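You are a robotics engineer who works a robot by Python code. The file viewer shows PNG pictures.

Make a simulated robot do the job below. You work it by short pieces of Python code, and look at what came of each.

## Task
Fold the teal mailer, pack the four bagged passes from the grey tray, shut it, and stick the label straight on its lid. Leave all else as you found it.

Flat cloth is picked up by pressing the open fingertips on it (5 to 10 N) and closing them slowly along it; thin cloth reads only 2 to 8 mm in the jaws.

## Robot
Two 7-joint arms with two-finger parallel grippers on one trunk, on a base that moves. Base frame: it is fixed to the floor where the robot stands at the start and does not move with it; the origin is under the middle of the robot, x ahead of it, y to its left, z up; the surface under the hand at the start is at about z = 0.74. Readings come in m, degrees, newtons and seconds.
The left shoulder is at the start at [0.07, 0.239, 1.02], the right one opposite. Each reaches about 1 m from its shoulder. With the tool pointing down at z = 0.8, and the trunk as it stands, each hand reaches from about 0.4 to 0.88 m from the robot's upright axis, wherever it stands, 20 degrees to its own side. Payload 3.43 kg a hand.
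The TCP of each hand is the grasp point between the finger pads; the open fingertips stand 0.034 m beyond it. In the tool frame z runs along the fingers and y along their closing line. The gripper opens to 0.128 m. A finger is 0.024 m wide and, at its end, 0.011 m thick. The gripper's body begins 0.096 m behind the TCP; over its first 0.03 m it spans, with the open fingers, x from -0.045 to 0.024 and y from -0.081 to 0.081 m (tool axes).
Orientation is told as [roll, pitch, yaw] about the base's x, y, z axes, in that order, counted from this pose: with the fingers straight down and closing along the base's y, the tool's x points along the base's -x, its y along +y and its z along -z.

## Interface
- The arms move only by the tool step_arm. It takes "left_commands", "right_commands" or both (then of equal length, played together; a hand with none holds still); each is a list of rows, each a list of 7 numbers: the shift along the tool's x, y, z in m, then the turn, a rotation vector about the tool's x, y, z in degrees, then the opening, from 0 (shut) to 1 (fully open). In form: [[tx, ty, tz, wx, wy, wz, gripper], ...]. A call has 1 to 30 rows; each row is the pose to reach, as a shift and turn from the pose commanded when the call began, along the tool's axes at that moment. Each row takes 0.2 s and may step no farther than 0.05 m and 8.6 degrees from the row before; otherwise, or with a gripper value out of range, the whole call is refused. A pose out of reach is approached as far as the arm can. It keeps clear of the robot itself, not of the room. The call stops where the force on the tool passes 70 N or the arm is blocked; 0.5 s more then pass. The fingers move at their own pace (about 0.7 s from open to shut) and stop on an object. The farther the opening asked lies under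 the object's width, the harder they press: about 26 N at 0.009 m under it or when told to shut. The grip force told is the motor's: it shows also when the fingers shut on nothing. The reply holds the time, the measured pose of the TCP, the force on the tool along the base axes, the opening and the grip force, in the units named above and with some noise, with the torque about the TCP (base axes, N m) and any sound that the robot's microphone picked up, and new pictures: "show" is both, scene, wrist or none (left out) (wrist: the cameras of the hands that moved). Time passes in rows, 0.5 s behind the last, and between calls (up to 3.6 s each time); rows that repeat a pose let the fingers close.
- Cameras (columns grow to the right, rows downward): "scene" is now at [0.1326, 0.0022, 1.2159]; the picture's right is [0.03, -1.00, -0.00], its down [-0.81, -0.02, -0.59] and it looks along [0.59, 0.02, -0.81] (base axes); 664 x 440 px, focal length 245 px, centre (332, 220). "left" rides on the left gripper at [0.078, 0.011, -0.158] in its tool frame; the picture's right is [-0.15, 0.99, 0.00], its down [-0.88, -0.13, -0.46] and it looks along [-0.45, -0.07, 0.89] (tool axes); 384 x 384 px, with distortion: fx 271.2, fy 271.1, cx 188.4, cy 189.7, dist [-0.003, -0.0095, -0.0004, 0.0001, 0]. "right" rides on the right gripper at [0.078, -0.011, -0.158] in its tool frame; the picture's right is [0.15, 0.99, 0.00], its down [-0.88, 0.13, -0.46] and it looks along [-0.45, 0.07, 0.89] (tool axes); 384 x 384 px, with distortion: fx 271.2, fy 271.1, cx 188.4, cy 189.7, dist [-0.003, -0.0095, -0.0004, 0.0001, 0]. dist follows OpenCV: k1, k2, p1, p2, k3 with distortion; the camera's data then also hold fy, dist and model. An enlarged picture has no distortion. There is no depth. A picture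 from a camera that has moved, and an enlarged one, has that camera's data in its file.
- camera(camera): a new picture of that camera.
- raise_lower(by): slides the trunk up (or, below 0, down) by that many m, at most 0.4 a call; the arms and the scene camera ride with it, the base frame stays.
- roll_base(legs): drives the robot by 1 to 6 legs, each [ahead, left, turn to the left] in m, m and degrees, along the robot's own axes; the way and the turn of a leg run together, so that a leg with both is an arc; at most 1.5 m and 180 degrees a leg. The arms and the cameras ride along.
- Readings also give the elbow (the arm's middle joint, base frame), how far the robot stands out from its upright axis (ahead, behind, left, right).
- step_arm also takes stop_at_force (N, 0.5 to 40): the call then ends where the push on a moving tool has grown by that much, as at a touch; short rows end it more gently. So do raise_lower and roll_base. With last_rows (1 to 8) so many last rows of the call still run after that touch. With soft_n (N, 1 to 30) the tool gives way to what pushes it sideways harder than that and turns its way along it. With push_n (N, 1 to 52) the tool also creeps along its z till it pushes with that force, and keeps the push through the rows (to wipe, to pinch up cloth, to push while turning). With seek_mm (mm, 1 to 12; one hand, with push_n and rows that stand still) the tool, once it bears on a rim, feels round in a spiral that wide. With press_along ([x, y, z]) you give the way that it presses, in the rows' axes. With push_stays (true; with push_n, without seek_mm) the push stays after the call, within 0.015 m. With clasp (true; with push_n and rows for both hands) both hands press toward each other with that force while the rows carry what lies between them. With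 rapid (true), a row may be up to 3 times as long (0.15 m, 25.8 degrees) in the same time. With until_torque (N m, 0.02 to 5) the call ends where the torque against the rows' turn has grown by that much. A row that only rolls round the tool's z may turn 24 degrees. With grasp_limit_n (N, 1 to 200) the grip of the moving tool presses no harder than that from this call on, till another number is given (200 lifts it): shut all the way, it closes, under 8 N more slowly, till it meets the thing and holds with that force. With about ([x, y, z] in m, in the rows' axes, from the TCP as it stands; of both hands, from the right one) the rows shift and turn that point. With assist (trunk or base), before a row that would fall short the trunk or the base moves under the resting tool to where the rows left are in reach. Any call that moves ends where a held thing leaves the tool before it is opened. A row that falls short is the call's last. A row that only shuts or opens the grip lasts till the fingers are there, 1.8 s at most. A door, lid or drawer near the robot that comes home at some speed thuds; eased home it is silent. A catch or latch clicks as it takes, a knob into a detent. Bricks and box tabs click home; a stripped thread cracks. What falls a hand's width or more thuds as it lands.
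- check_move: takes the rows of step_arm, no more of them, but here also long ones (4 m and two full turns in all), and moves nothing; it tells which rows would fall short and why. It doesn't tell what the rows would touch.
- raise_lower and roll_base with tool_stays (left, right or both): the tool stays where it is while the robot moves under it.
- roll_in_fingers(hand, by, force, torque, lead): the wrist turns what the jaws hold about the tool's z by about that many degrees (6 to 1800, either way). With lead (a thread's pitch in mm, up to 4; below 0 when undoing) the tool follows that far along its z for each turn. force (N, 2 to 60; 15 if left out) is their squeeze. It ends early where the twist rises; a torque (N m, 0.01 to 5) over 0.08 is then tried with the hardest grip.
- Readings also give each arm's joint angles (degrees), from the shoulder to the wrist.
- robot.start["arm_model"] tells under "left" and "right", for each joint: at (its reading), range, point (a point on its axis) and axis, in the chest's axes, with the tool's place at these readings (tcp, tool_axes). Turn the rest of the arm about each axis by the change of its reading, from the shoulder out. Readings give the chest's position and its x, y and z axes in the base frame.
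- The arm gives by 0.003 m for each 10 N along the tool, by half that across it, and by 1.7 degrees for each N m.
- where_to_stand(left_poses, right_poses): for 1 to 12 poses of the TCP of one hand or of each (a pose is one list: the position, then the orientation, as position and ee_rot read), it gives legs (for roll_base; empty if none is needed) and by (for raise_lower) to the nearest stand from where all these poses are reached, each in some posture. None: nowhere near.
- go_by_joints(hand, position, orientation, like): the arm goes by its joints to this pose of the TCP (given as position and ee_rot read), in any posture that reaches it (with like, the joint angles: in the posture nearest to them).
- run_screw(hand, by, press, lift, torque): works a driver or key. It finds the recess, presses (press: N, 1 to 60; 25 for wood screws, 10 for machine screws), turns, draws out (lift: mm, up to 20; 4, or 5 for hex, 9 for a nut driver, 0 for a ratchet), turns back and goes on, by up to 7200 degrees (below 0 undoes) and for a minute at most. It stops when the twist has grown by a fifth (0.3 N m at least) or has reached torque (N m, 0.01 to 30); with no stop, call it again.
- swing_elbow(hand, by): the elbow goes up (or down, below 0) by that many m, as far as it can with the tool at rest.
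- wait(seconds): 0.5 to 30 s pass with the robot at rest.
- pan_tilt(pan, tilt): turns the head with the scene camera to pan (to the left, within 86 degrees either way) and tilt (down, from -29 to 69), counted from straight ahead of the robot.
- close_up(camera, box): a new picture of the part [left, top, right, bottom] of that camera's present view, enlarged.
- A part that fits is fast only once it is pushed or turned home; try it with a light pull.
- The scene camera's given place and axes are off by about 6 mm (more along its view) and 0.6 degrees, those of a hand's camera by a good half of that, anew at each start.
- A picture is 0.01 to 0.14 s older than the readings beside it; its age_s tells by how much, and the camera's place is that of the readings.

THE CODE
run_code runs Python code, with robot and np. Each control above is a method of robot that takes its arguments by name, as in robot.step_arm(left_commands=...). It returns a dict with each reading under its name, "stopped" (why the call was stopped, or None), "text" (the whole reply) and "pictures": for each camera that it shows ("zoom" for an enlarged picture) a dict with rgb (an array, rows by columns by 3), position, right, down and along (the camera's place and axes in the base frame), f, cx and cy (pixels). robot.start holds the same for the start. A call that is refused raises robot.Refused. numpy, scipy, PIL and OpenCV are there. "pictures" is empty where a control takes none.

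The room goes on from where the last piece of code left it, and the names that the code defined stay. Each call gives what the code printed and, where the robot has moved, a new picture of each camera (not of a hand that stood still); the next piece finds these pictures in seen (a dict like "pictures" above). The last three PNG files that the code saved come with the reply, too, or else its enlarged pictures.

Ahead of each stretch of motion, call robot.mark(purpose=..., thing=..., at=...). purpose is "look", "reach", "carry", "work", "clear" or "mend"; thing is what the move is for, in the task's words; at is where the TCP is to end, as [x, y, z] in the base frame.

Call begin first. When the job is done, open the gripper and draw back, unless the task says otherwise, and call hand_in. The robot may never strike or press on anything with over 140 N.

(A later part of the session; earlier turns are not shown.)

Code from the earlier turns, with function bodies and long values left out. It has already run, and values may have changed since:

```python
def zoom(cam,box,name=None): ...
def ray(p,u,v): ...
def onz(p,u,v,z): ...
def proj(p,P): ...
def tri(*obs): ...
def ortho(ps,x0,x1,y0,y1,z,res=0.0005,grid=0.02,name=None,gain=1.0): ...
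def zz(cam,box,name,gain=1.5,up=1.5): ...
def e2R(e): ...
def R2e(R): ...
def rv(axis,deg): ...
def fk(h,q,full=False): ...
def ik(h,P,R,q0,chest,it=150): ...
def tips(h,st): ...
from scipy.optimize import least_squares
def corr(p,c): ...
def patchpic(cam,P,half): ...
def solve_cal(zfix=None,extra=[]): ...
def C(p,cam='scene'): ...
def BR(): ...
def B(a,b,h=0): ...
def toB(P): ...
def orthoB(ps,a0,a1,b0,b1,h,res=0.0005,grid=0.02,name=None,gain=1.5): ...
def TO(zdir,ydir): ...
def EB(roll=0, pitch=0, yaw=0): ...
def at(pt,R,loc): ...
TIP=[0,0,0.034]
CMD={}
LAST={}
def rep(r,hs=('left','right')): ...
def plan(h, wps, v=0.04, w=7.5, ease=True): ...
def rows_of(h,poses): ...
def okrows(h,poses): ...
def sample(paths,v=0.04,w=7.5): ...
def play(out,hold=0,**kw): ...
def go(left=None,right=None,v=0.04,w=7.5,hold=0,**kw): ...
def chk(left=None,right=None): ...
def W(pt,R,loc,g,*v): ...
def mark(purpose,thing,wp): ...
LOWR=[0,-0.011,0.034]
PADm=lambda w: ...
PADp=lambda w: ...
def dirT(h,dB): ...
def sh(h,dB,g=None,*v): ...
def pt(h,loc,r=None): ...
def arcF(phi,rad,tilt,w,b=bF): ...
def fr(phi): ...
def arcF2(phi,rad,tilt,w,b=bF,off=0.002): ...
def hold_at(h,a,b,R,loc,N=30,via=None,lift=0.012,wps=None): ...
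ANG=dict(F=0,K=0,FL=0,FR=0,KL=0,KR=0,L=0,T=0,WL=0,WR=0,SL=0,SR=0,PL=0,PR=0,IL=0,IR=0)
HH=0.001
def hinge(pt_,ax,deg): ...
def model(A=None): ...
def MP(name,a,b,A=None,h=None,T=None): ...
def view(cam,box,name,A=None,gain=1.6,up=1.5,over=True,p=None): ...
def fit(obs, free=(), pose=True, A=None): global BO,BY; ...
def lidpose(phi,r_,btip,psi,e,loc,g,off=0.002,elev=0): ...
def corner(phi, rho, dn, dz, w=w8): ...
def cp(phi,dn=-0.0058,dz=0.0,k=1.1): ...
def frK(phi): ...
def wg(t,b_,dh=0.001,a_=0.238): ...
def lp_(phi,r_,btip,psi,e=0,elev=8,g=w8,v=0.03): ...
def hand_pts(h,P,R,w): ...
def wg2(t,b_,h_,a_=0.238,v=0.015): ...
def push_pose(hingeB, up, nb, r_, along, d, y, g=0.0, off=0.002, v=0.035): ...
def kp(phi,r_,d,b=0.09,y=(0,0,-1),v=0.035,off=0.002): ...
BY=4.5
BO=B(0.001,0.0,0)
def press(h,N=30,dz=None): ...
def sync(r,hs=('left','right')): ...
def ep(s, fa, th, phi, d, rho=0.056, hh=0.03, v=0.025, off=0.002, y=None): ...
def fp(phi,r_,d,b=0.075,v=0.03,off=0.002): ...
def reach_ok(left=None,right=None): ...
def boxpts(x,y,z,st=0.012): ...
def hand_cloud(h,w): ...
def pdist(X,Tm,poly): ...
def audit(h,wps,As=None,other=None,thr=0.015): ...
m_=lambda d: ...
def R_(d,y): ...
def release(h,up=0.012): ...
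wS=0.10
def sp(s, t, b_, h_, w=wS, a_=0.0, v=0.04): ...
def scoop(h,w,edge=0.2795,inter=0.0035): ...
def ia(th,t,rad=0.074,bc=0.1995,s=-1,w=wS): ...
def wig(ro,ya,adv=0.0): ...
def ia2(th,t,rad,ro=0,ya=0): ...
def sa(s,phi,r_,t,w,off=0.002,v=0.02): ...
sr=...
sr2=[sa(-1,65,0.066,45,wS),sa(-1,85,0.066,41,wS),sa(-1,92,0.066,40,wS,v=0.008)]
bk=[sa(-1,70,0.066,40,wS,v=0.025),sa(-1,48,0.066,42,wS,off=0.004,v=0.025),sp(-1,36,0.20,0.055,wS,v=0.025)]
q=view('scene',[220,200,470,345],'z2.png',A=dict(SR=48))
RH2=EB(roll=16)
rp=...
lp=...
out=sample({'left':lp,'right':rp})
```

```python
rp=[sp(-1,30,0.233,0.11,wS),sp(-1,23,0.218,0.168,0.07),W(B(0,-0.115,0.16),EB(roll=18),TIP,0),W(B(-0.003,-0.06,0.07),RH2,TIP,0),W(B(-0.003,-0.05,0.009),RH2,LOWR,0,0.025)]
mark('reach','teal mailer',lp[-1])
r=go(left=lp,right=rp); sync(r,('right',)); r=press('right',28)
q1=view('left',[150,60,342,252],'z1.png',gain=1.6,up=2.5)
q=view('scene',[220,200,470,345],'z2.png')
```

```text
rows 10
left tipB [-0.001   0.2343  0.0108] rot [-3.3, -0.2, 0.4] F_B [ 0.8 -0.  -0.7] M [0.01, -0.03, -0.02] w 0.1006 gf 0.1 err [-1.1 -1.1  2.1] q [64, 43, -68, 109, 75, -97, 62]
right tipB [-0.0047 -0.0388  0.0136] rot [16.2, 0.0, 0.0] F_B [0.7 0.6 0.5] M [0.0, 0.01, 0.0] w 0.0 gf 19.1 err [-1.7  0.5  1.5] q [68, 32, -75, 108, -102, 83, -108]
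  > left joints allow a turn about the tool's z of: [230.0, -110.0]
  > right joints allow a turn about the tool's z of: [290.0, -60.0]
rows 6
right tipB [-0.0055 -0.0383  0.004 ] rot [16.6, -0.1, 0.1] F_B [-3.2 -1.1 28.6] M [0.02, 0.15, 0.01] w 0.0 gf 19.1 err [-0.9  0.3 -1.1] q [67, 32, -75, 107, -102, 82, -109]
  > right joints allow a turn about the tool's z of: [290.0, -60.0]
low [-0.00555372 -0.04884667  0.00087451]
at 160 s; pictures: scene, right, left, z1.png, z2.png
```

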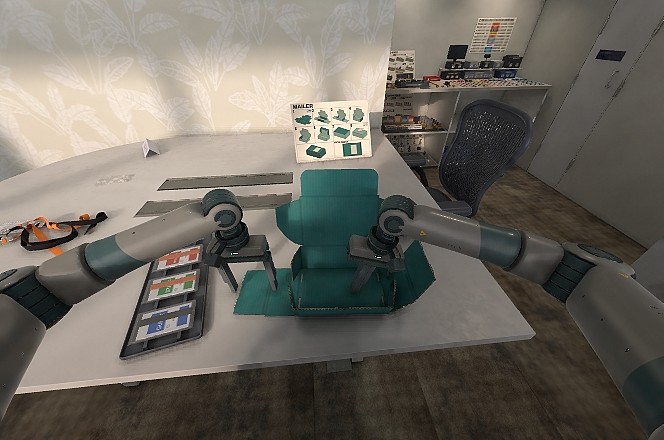

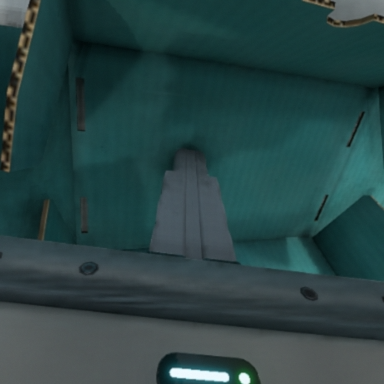

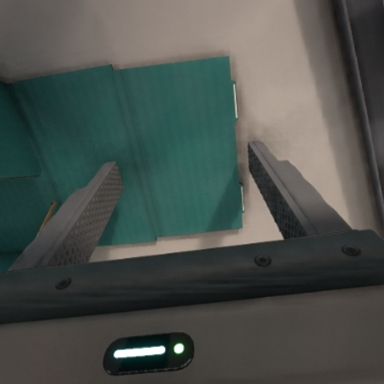

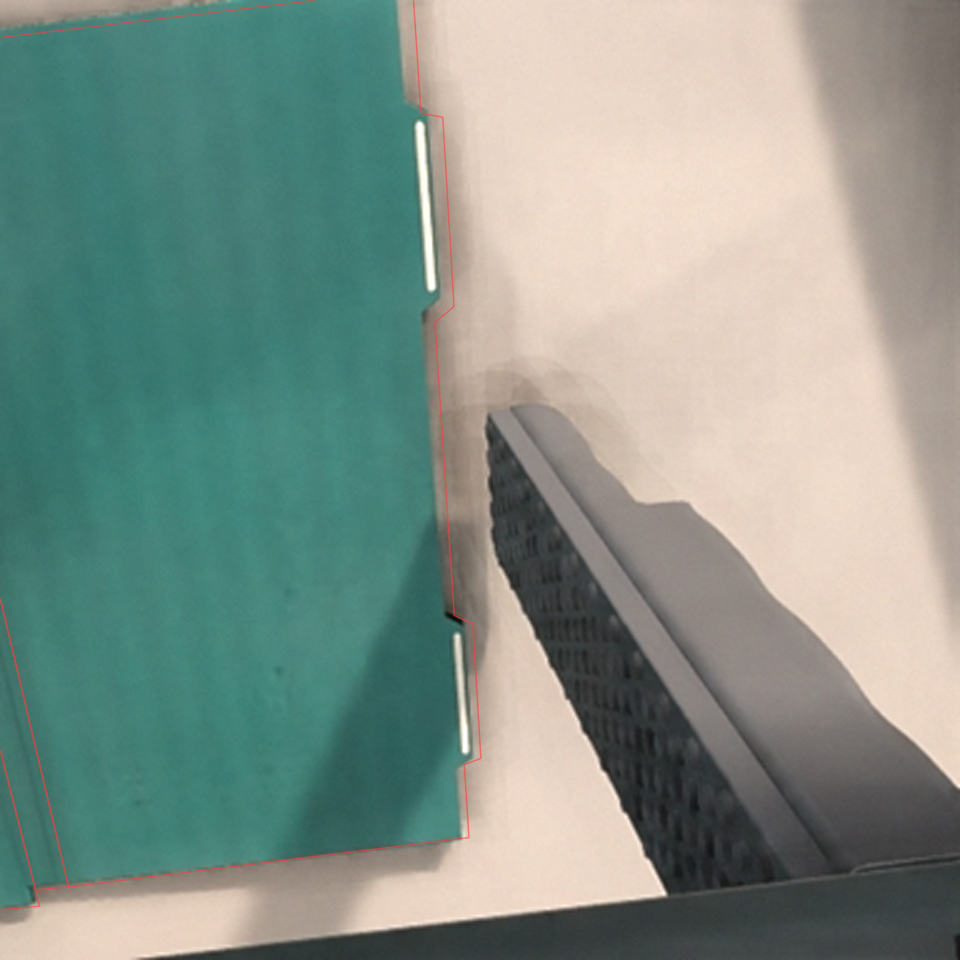

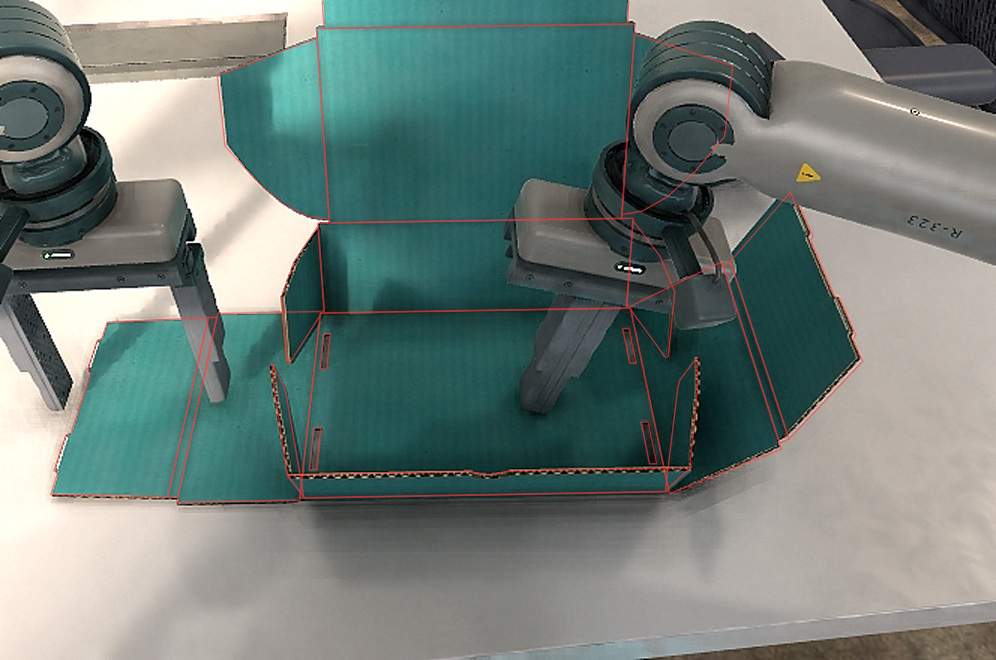

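```python
g_=scoop('left',wS,edge=0.278,inter=0.0025)
q1=view('left',[220,115,284,179],'z1.png',gain=1.8,up=2,over=False)
Fb=(np.array(LAST['left_wrist_force'])@BR())[1]
if Fb>2.5:
    r=play({'left':[g_(33,0.002,0.001),g_(39,0.0024,0.001),g_(45,0.0028,0.001),g_(52,0.0033,0.001)]}); print('pad',pt('left',PADp(wS)))
    q1=view('left',[220,115,284,179],'z2.png',gain=1.8,up=2,over=False)
q=view('scene',[205,255,305,330],'z3.png',over=False)
```

```text
rows 7
left tipB [-0.0012  0.228   0.0033] rot [-2.5, -0.2, 0.4] F_B [-1.   0.9  2.1] M [0.18, 0.02, 0.0] w 0.1007 gf 0.8 err [-1.3 -0.8  0.7] q [64, 42, -68, 109, 74, -97, 63]
  > left joints allow a turn about the tool's z of: [230.0, -110.0]
pad [-0.00134157  0.27793635  0.00115161]
rows 6
left tipB [-0.0005  0.231   0.0293] rot [-26.6, 0.3, 0.3] F_B [-0.5  4.3 -1.1] M [0.2, 0.05, 0.02] w 0.101 gf 1.6 err [-0.4  1.7  0.1] q [56, 51, -57, 107, 89, -81, 48]
  > left joints allow a turn about the tool's z of: [220.0, -120.0]
pad [-0.00066877  0.27574668  0.00691153]
rows 4
left tipB [-0.0018  0.2424  0.0479] rot [-51.9, 0.1, 0.1] F_B [-0.5  0.5  0.4] M [0.0, -0.03, 0.01] w 0.1 gf 0.1 err [-1.7  1.  -1.8] q [43, 56, -45, 98, 112, -70, 25]
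  > left joints allow a turn about the tool's z of: [200.0, -150.0]
pad [-0.00176023  0.27326473  0.00857412]
at 166 s; pictures: scene, left, z1.png, z2.png, z3.png
```

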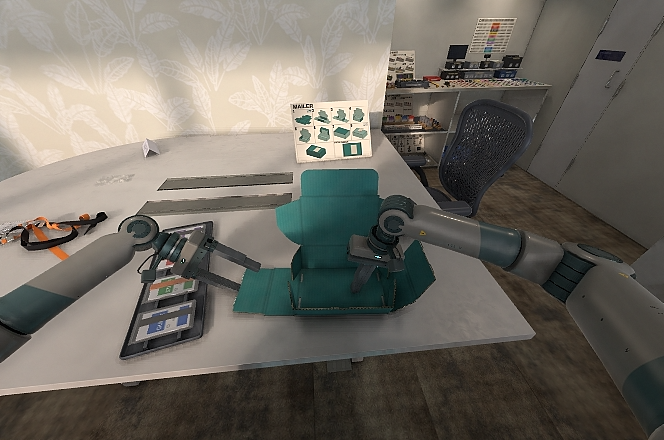

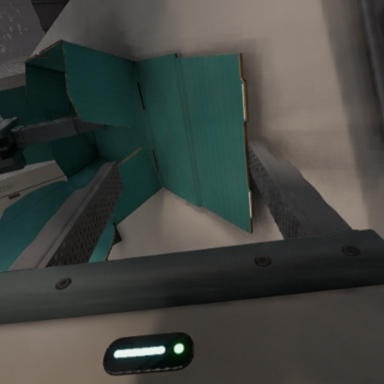

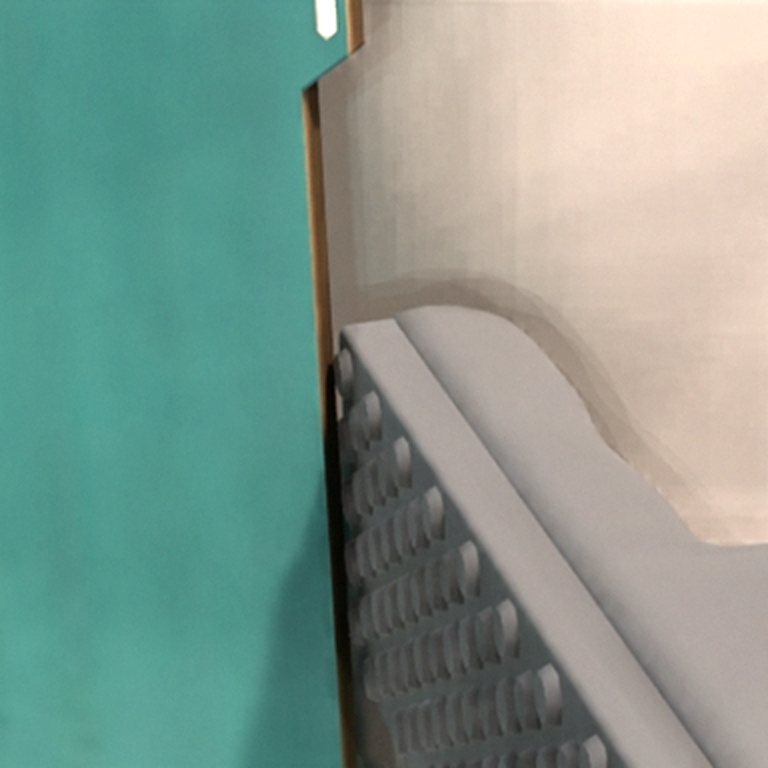

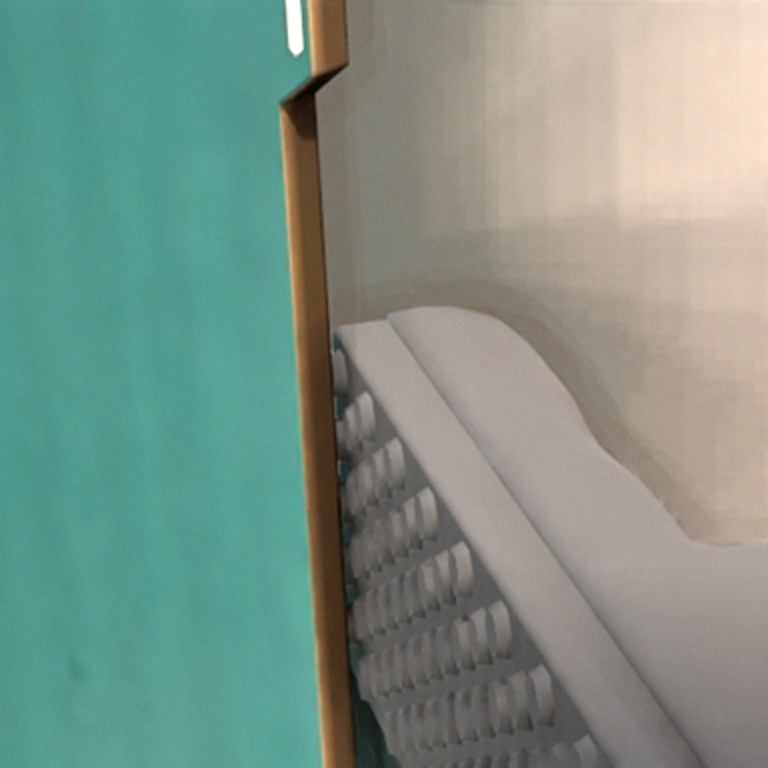

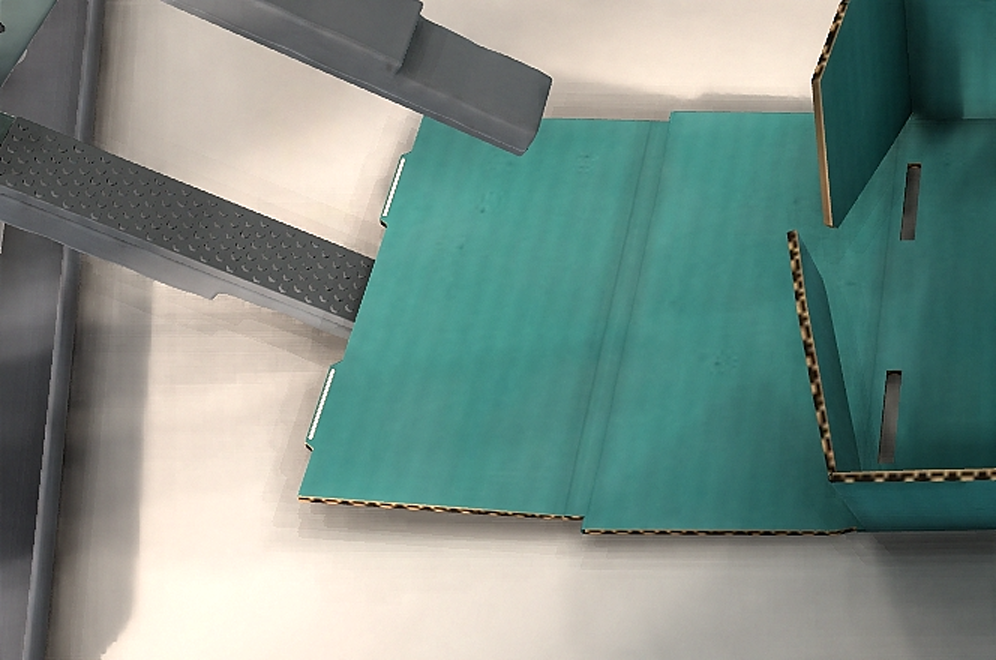

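```python
sl=[sp(1,53,0.258,0.0135,wS,v=0.012),sa(1,14,0.135,54,0.09,off=0.006,v=0.02),sa(1,32,0.13,52,0.08,off=0.004,v=0.025),sa(1,55,0.13,48,0.065,v=0.03),sa(1,78,0.13,45,0.055,v=0.03),sa(1,95,0.13,45,0.055,v=0.015)]
audit('left',sl,[dict(SL=5),dict(SL=14),dict(SL=32),dict(SL=55),dict(SL=78),dict(SL=95)],other=CMD['right']+(0,))
if reach_ok(sl):
    mark('work','teal mailer',sl[-1])
    r=go(left=sl,hold=1)
    q=view('scene',[220,200,420,345],'z1.png',A=dict(SL=92,KL=90,FL=90))
    bk=[sa(1,70,0.13,45,0.055,v=0.035),sa(1,48,0.135,46,0.06,v=0.035),sa(1,34,0.15,44,0.065,off=0.004,v=0.03)]
    mark('clear','teal mailer',bk[-1])
    r=go(left=bk)
    q=view('scene',[200,200,470,345],'z2.png',A=dict(SL=40))
```

```text
[ 40  52 -39  98 109 -73  28] e0.000 elbz 0.91 tip [-0.     0.228  0.053] bodyh 0.078  f-IL:0 hands:206
[ 40  52 -38  98 109 -74  28] e0.000 elbz 0.91 tip [-0.     0.224  0.064] bodyh 0.088  f-IL:0 hands:206
[ 46  53 -43 102 109 -73  35] e0.000 elbz 0.93 tip [-0.     0.206  0.098] bodyh 0.127  f-IL:0 hands:187
[ 57  52 -51 106 107 -71  44] e0.000 elbz 0.97 tip [-0.     0.173  0.13 ] bodyh 0.169  f-IL:2 hands:158
[ 64  48 -59 108 104 -69  53] e0.000 elbz 0.99 tip [0.    0.128 0.147] bodyh 0.193  f-IL:1 hands:119
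[ 66  44 -61 109 101 -68  57] e0.000 elbz 0.99 tip [-0.    0.09  0.15] bodyh 0.196  f-IL:1 hands:83
every row is in reach
rows 11
left tipB [-0.      0.0893  0.1484] rot [-44.9, 0.2, 0.5] F_B [ 0.   1.3 -0.2] M [0.05, -0.01, 0.02] w 0.0551 gf 0.8 err [-0.1 -0.5 -1.7] q [62, 42, -53, 110, 98, -73, 59]
  > left joints allow a turn about the tool's z of: [230.0, -110.0]
rows 5
left tipB [-2.000e-04  2.207e-01  1.027e-01] rot [-44.1, 0.2, 0.5] F_B [ 0.1  0.3 -0.8] M [0.0, 0.03, 0.0] w 0.0649 gf 0.1 err [-0.3 -1.  -1.5] q [53, 55, -48, 105, 106, -75, 40]
  > left joints allow a turn about the tool's z of: [210.0, -130.0]
at 170 s; pictures: scene, left, z1.png, z2.png
```

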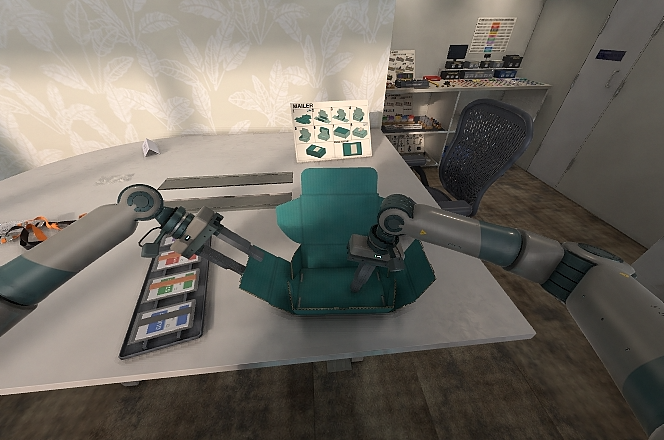

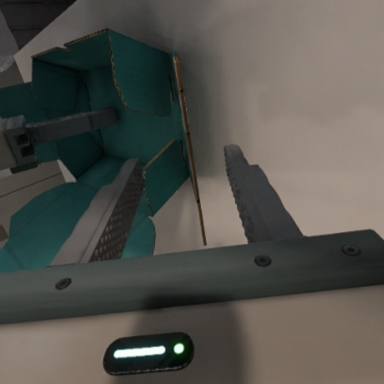

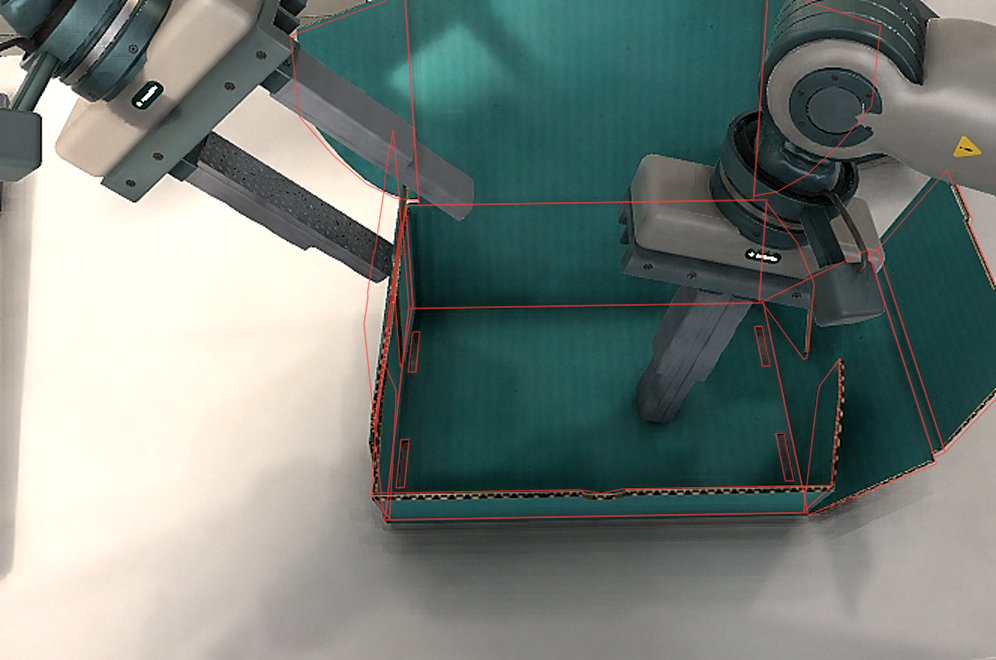

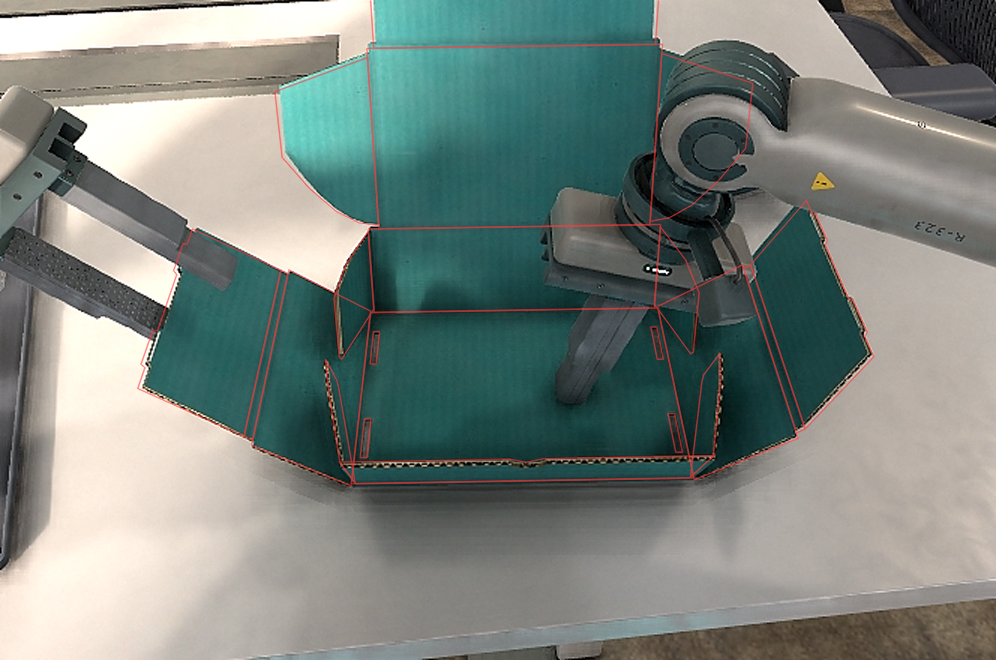

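```python
ANG.update(SL=41,PL=1,IL=1)
q=view('scene',[275,240,415,325],'z1.png',over=False)
```

```text
at 170 s; pictures: z1.png
```

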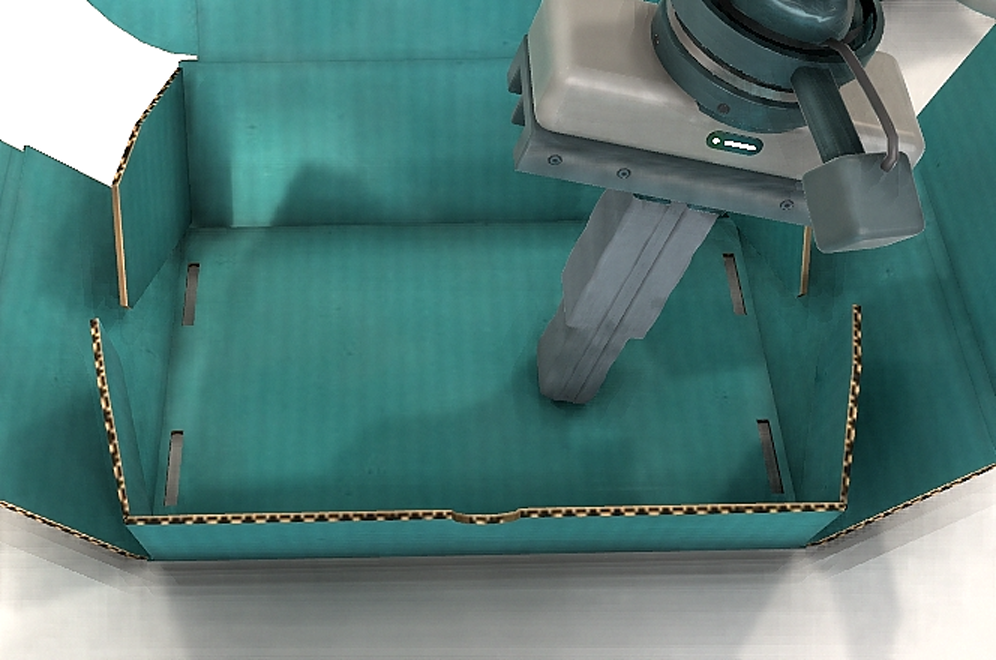

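```python
def fit(obs,free=(),pose=True,A=None):
    global BO,BY
    BO0,BY0=BO.copy(),BY; A0={**ANG,**(A or {})}
    def res(x):
        global BO,BY
        if pose: BO=BO0+np.r_[x[:2],0]; BY=BY0+x[2]*300
        T=model({**A0,**{k:A0[k]+x[3+i]*300 for i,k in enumerate(free)}})[0]
        return np.r_[np.concatenate([proj(o[0],MP(o[1],o[2],o[3],T=T,h=HH+(o[6] if len(o)>6 else 0)))-[o[4],o[5]] for o in obs]),x*1.0]
    s=least_squares(res,np.zeros(3+len(free)),x_scale=0.01); e=res(s.x)
    for i,k in enumerate(free): ANG[k]=A0[k]+s.x[3+i]*300
    print('BO',BO.round(4),'BY',round(BY,2),{k:round(float(ANG[k]),1) for k in free},'res',e[:2*len(obs)].round(1))
t=0.0015
fit([(q,'base',.0565,.112,194,264,t),(q,'base',.0247,.112,188,325,t),(q,'base',-.0247,.112,177,431,t),(q,'base',-.0565,.112,171,505,t),(q,'base',.0565,-.112,728,253,t),(q,'base',.0247,-.112,740,314,t),(q,'base',-.0247,-.112,763,419,t),(q,'base',-.0565,-.112,776,493,t),
(q,'F',-.155,.1155,126,521),(q,'F',-.155,-.1155,845,506),(q,'FL',-.137,.187,95,319),(q,'FR',-.137,-.187,857,305),(q,'K',.155,.1155,181,63),(q,'KL',.137,.187,115,187),(q,'KL',.084,.187,123,303),(q,'KR',.084,-.187,804,293)],free=['F','K','FL','FR','KL','KR'])
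def earpt(fa,rho,A):
    u=np.interp(rho,[0,0.0465,0.0715],[0.0765,0.0735,0.0605]); return toB(MP(('K' if fa>0 else 'F')+'L',fa*(0.0765+u),0.1155+rho,A))
for rho in(0.0465,0.053,0.0715): print(rho,earpt(-1,rho,{}).round(4),earpt(1,rho,{}).round(4),earpt(1,rho,dict(K=88,KL=86)).round(4))
```

```text
BO [ 0.4886 -0.0203  0.7398] BY 0.42 {'F': 67.8, 'K': 71.8, 'FL': 76.6, 'FR': 76.0, 'KL': 75.7, 'KR': 77.5} res [-1.1 -2.1 -1.2 -0.7 -0.6 -0.5 -2.   0.6  1.2 -1.2  2.  -0.4  0.9 -0.1
  3.4  0.3 -2.2 -0.7  2.2 -0.4  0.2  0.9 -0.2  0.8 -2.9 -2.2 -0.8 -1.7
  0.7  2.7  0.1  0.4]
0.0465 [-0.0625  0.1263  0.0862] [0.0567 0.127  0.0849] [0.0327 0.1187 0.0761]
0.053 [-0.0553  0.1278  0.0854] [0.0497 0.1286 0.0837] [0.0261 0.1192 0.0729]
0.0715 [-0.035   0.1321  0.0833] [0.0296 0.1332 0.0802] [0.0073 0.1205 0.064 ]
at 170 s; pictures: none, as the robot has not moved
```

```python
RY=EB(yaw=-90)
lp=[sp(1,38,0.268,0.115,0.065,v=0.03),W(B(-0.003,0.205,0.14),EB(roll=-20,yaw=-35),TIP,0.075),W(B(-0.003,0.135,0.118),EB(roll=-3,yaw=-80),TIP,0.083),W(B(-0.0028,0.128,0.092),RY,TIP,0.083,0.02)]
out=sample({'left':lp}); 
out['left']=[(P,R,(0.065 if i<4 else 0.083)/0.128) for i,(P,R,g) in enumerate(out['left'])]
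audit('left',[(P,R,g*0.128) for P,R,g in out['left']],other=CMD['right']+(0,))
if reach_ok(lp):
    mark('reach','teal mailer',lp[-1])
    r=play(out)
    q=view('scene',[255,215,415,325],'z1.png')
    q1=view('left',[40,40,340,300],'z2.png',gain=2.0,up=2)
```

```text
[ 65  58 -60 105 109 -74  41] e0.000 elbz 1.01 tip [0.    0.239 0.129] bodyh 0.188  hands:218
[ 70  59 -64 106 108 -75  43] e0.000 elbz 1.03 tip [-0.     0.243  0.136] bodyh 0.202  hands:221
[ 74  58 -69 106 107 -76  42] e0.000 elbz 1.05 tip [-0.001  0.24   0.138] bodyh 0.210  hands:216
[ 78  57 -72 107 106 -76  39] e0.000 elbz 1.06 tip [-0.002  0.235  0.139] bodyh 0.217  hands:209
[ 81  55 -75 108 104 -77  35] e0.000 elbz 1.07 tip [-0.002  0.227  0.14 ] bodyh 0.224  hands:193
[ 84  54 -78 109 103 -77  31] e0.000 elbz 1.08 tip [-0.003  0.219  0.14 ] bodyh 0.230  hands:184
[ 86  52 -81 109 102 -78  27] e0.000 elbz 1.09 tip [-0.003  0.211  0.14 ] bodyh 0.236  hands:176
[ 88  50 -83 110 101 -79  23] e0.000 elbz 1.10 tip [-0.003  0.203  0.14 ] bodyh 0.241  hands:169
[ 90  48 -85 110 100 -80  20] e0.000 elbz 1.11 tip [-0.003  0.194  0.139] bodyh 0.245  hands:161
[ 92  45 -87 110  99 -80  17] e0.000 elbz 1.12 tip [-0.003  0.184  0.137] bodyh 0.248  hands:154
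[ 93  43 -89 109  99 -81  13] e0.000 elbz 1.13 tip [-0.003  0.174  0.135] bodyh 0.250  hands:146
[ 94  40 -91 109  98 -82   9] e0.000 elbz 1.13 tip [-0.003  0.163  0.132] bodyh 0.251  hands:139
[ 95  38 -93 108  97 -82   5] e0.000 elbz 1.14 tip [-0.003  0.153  0.129] bodyh 0.251  hands:134
[ 96  35 -94 108  97 -83   1] e0.000 elbz 1.14 tip [-0.003  0.144  0.125] bodyh 0.250  hands:130
[ 96  33 -95 107  96 -83  -4] e0.000 elbz 1.15 tip [-0.003  0.137  0.12 ] bodyh 0.247  hands:129
[ 96  32 -97 107  95 -84  -9] e0.000 elbz 1.15 tip [-0.003  0.132  0.111] bodyh 0.240  hands:125
[ 95  30 -98 106  93 -84 -14] e0.000 elbz 1.14 tip [-0.003  0.128  0.092] bodyh 0.222  f-FL:6 f-KL:8 hands:112
every row is in reach
rows 17
left tipB [-0.0024  0.1287  0.0898] rot [-0.2, 0.1, -89.5] F_B [-0.3 -0.1  0.4] M [0.02, 0.02, 0.01] w 0.0826 gf 0.0 err [ 0.6  0.6 -2.2] q [81, 30, -78, 107, 84, -100, -13]
  > left joints allow a turn about the tool's z of: [150.0, -180.0]
at 175 s; pictures: scene, left, z1.png, z2.png
```

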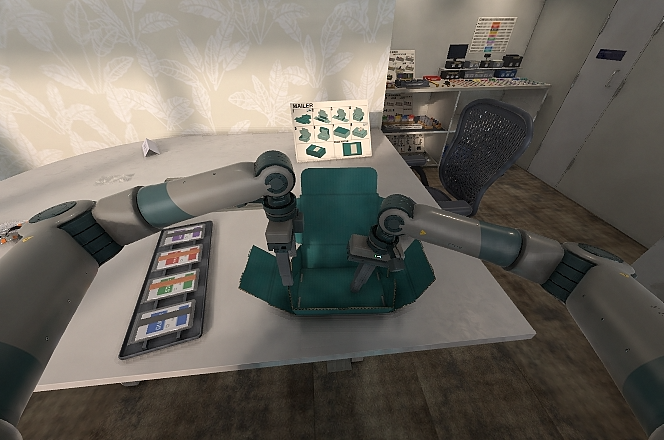

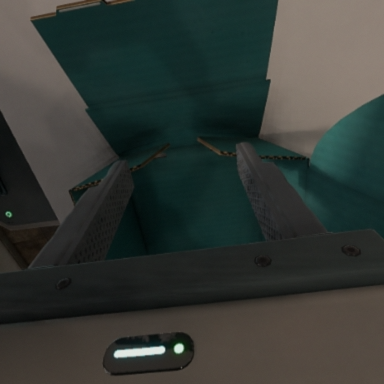

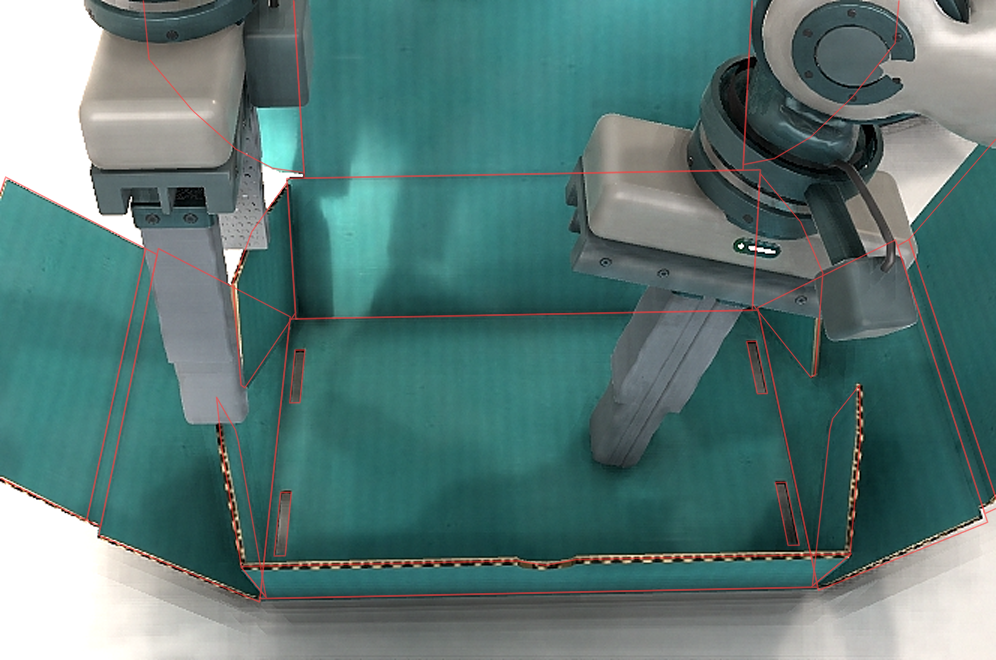

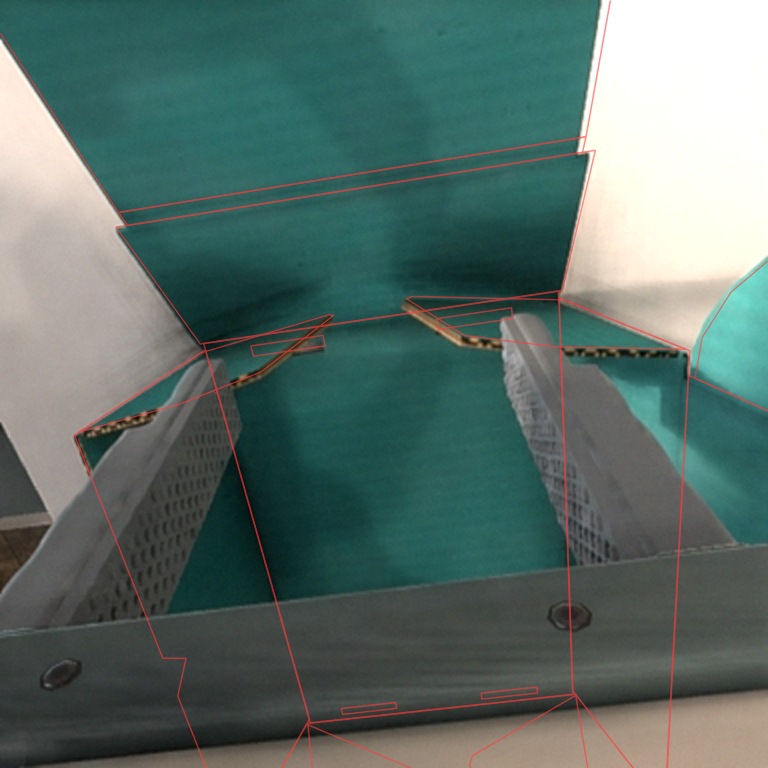

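```python
def earpose(pf,pr,th,dh=0.0):
    A=dict(F=pf,K=pr,FL=th,KL=th); f=earpt(-1,0.053,A); k=earpt(1,0.053,A)
    return W(B((f[0]+k[0])/2,(f[1]+k[1])/2,(f[2]+k[2])/2+dh),RY,TIP,(k[0]-f[0]-0.022)/0.128)
ps=[W(B(-0.0028,0.128,0.0875),RY,TIP,0.083/0.128),earpose(67.8,71.8,76,-0.0005)]+[earpose(*x,-0.0005) for x in((72,74,77),(76,77,79),(79.5,80,82),(82.5,82.5,84),(85,85,85))]
gs=[p[2] for p in ps]; gs[1]=gs[0]; gs=[gs[0]]+gs
ps=[(p[0],p[1],g) for p,g in zip(ps+[ps[-1]],gs)]
print([(toB(p[0]+p[1]@TIP).round(4).tolist(),round(p[2]*0.128,4)) for p in ps])
mark('work','teal mailer',ps[-1])
r=play({'left':ps},hold=1)
q=view('scene',[275,230,415,325],'z1.png',A=dict(F=85,K=85,FL=85,KL=85,FR=85,KR=85))
q1=view('left',[40,40,340,300],'z2.png',gain=2.0,up=2,over=False)
```

```text
[([-0.0028, 0.128, 0.0875], 0.083), ([-0.0029, 0.1283, 0.084], 0.083), ([-0.0014, 0.1274, 0.0826], 0.083), ([-0.0007, 0.1256, 0.0808], np.float64(0.0732)), ([-0.0003, 0.1229, 0.0788], np.float64(0.0626)), ([-0.0, 0.121, 0.0769], np.float64(0.0527)), ([0.0, 0.1201, 0.075], np.float64(0.0448)), ([0.0, 0.1201, 0.075], np.float64(0.038))]
rows 9
left tipB [0.0003 0.1222 0.0775] rot [0.1, 0.6, -89.4] F_B [0.6 1.8 8.9] M [0.11, 0.02, 0.02] w 0.0367 gf 0.0 err [0.2 1.7 2.5] q [80, 28, -79, 106, 83, -99, -13]
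  > left joints allow a turn about the tool's z of: [150.0, -190.0]
at 177 s; pictures: scene, left, z1.png, z2.png
```

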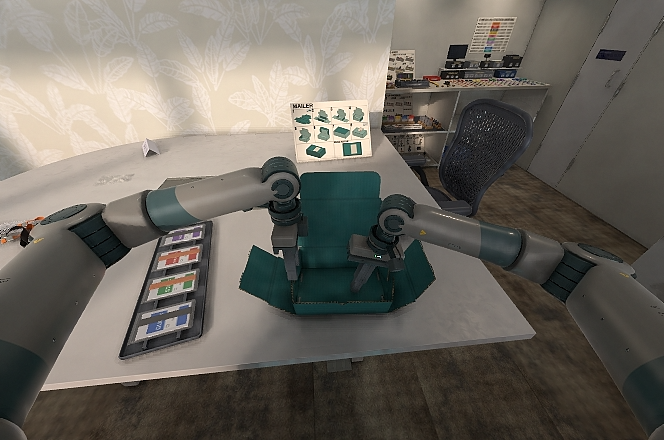

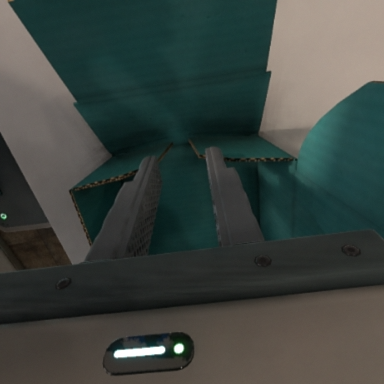

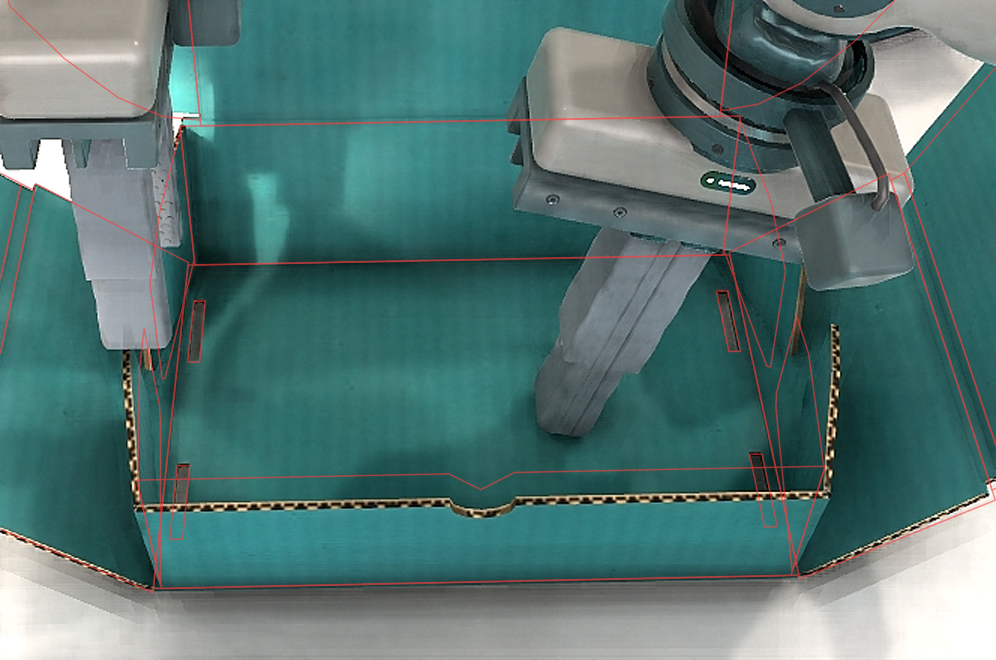

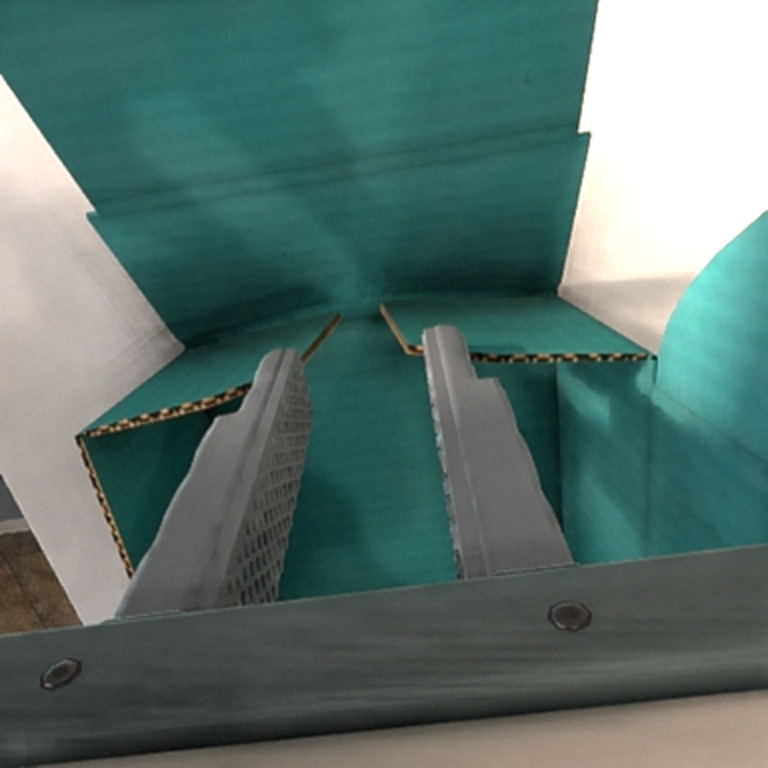

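```python
ANG.update(F=80,K=82,FL=80,KL=80)
fit([(q,'F',-.155,.1155,135,510),(q,'F',-.155,-.1155,828,494),(q,'FR',-.137,-.187,835,326),(q,'K',.155,.1155,184,120),(q,'KR',.084,-.187,795,353),(q,'KL',.084,.187,149,368),
(q1,'FL',-.084,.187,340,316),(q1,'KL',.084,.187,381,306),(q1,'KL',.137,.187,408,350),(q1,'F',-.155,.1155,80,437),(q1,'K',.155,.1155,655,358),(q1,'SL',.078,.197,590,133,t),(q1,'SL',-.078,.197,87,213,t)],free=['F','K','FL','FR','KL','KR','SL'],pose=False)
q2=view('right',[0,0,384,260],'z2.png',gain=2.0,up=2.5)
```

```text
BO [ 0.4886 -0.0203  0.7398] BY 0.42 {'F': 77.9, 'K': 82.0, 'FL': 83.2, 'FR': 76.0, 'KL': 82.7, 'KR': 76.9, 'SL': 41.3} res [-0.8 -2.   2.7 -0.2  0.1 -0.3 -3.  -0.   0.6  3.2  5.5  3.1  2.6 -0.8
  3.5 -2.2  1.7 -2.8 -3.2 -7.6  1.1 -7.6  9.  -2.  -0.8 -0.5]
at 177 s; pictures: z2.png
```

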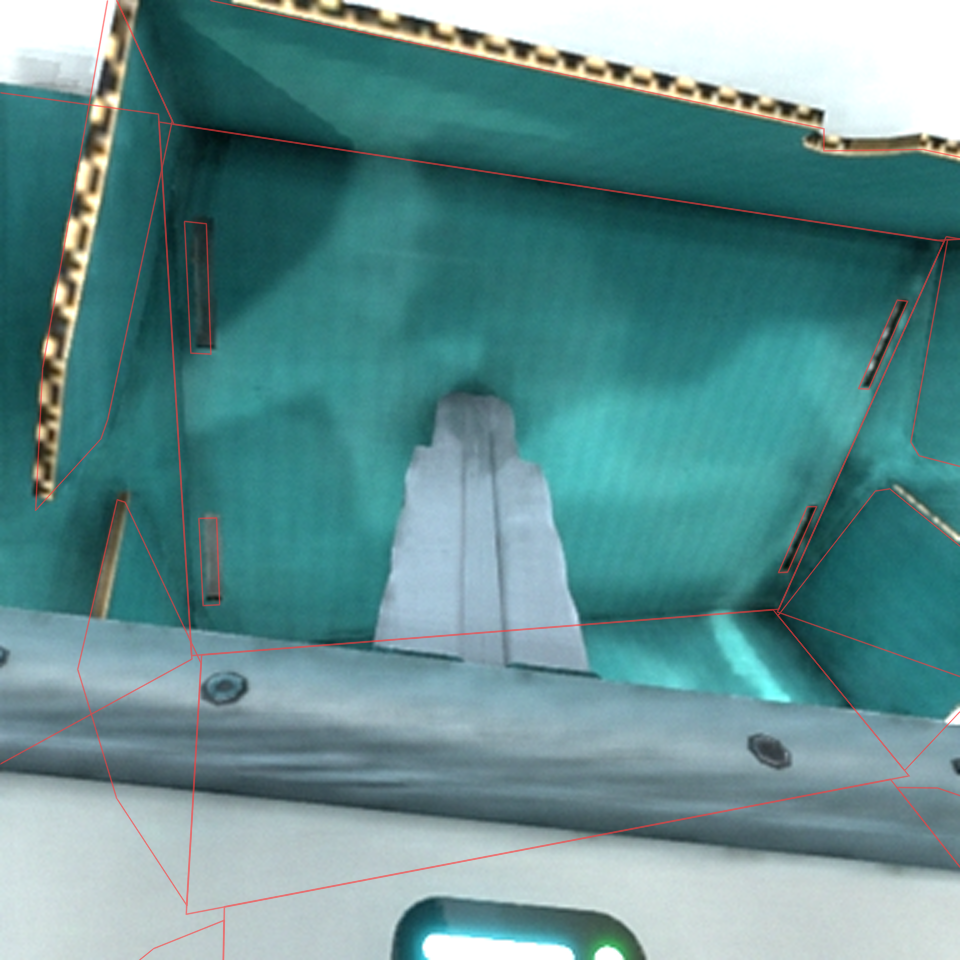

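```python
ps=[W(B(0,b_,h_),RY,TIP,w_/0.128) for b_,h_,w_ in((0.1195,0.0735,0.038),(0.119,0.0718,0.031),(0.1185,0.070,0.025),(0.118,0.0685,0.0195),(0.118,0.0685,0.015))]
mark('work','teal mailer',ps[-1])
r=play({'left':ps},hold=1)
q=view('scene',[275,230,415,325],'z1.png',A=dict(F=87.5,K=87.5,FL=86,KL=86,FR=85,KR=85))
q1=view('left',[40,40,340,300],'z2.png',gain=2.0,up=2,over=False)
q2=view('right',[0,0,384,260],'z3.png',gain=2.0,up=2.5,over=False)
```

```text
rows 6
left tipB [-1.000e-04  1.185e-01  7.050e-02] rot [0.3, 0.2, -89.6] F_B [1.9 1.6 9. ] M [0.09, -0.01, -0.04] w 0.0138 gf 0.0 err [-0.3  0.4  2. ] q [79, 28, -79, 106, 82, -98, -13]
  > left joints allow a turn about the tool's z of: [160.0, -190.0]
at 179 s; pictures: scene, left, z1.png, z2.png, z3.png
```

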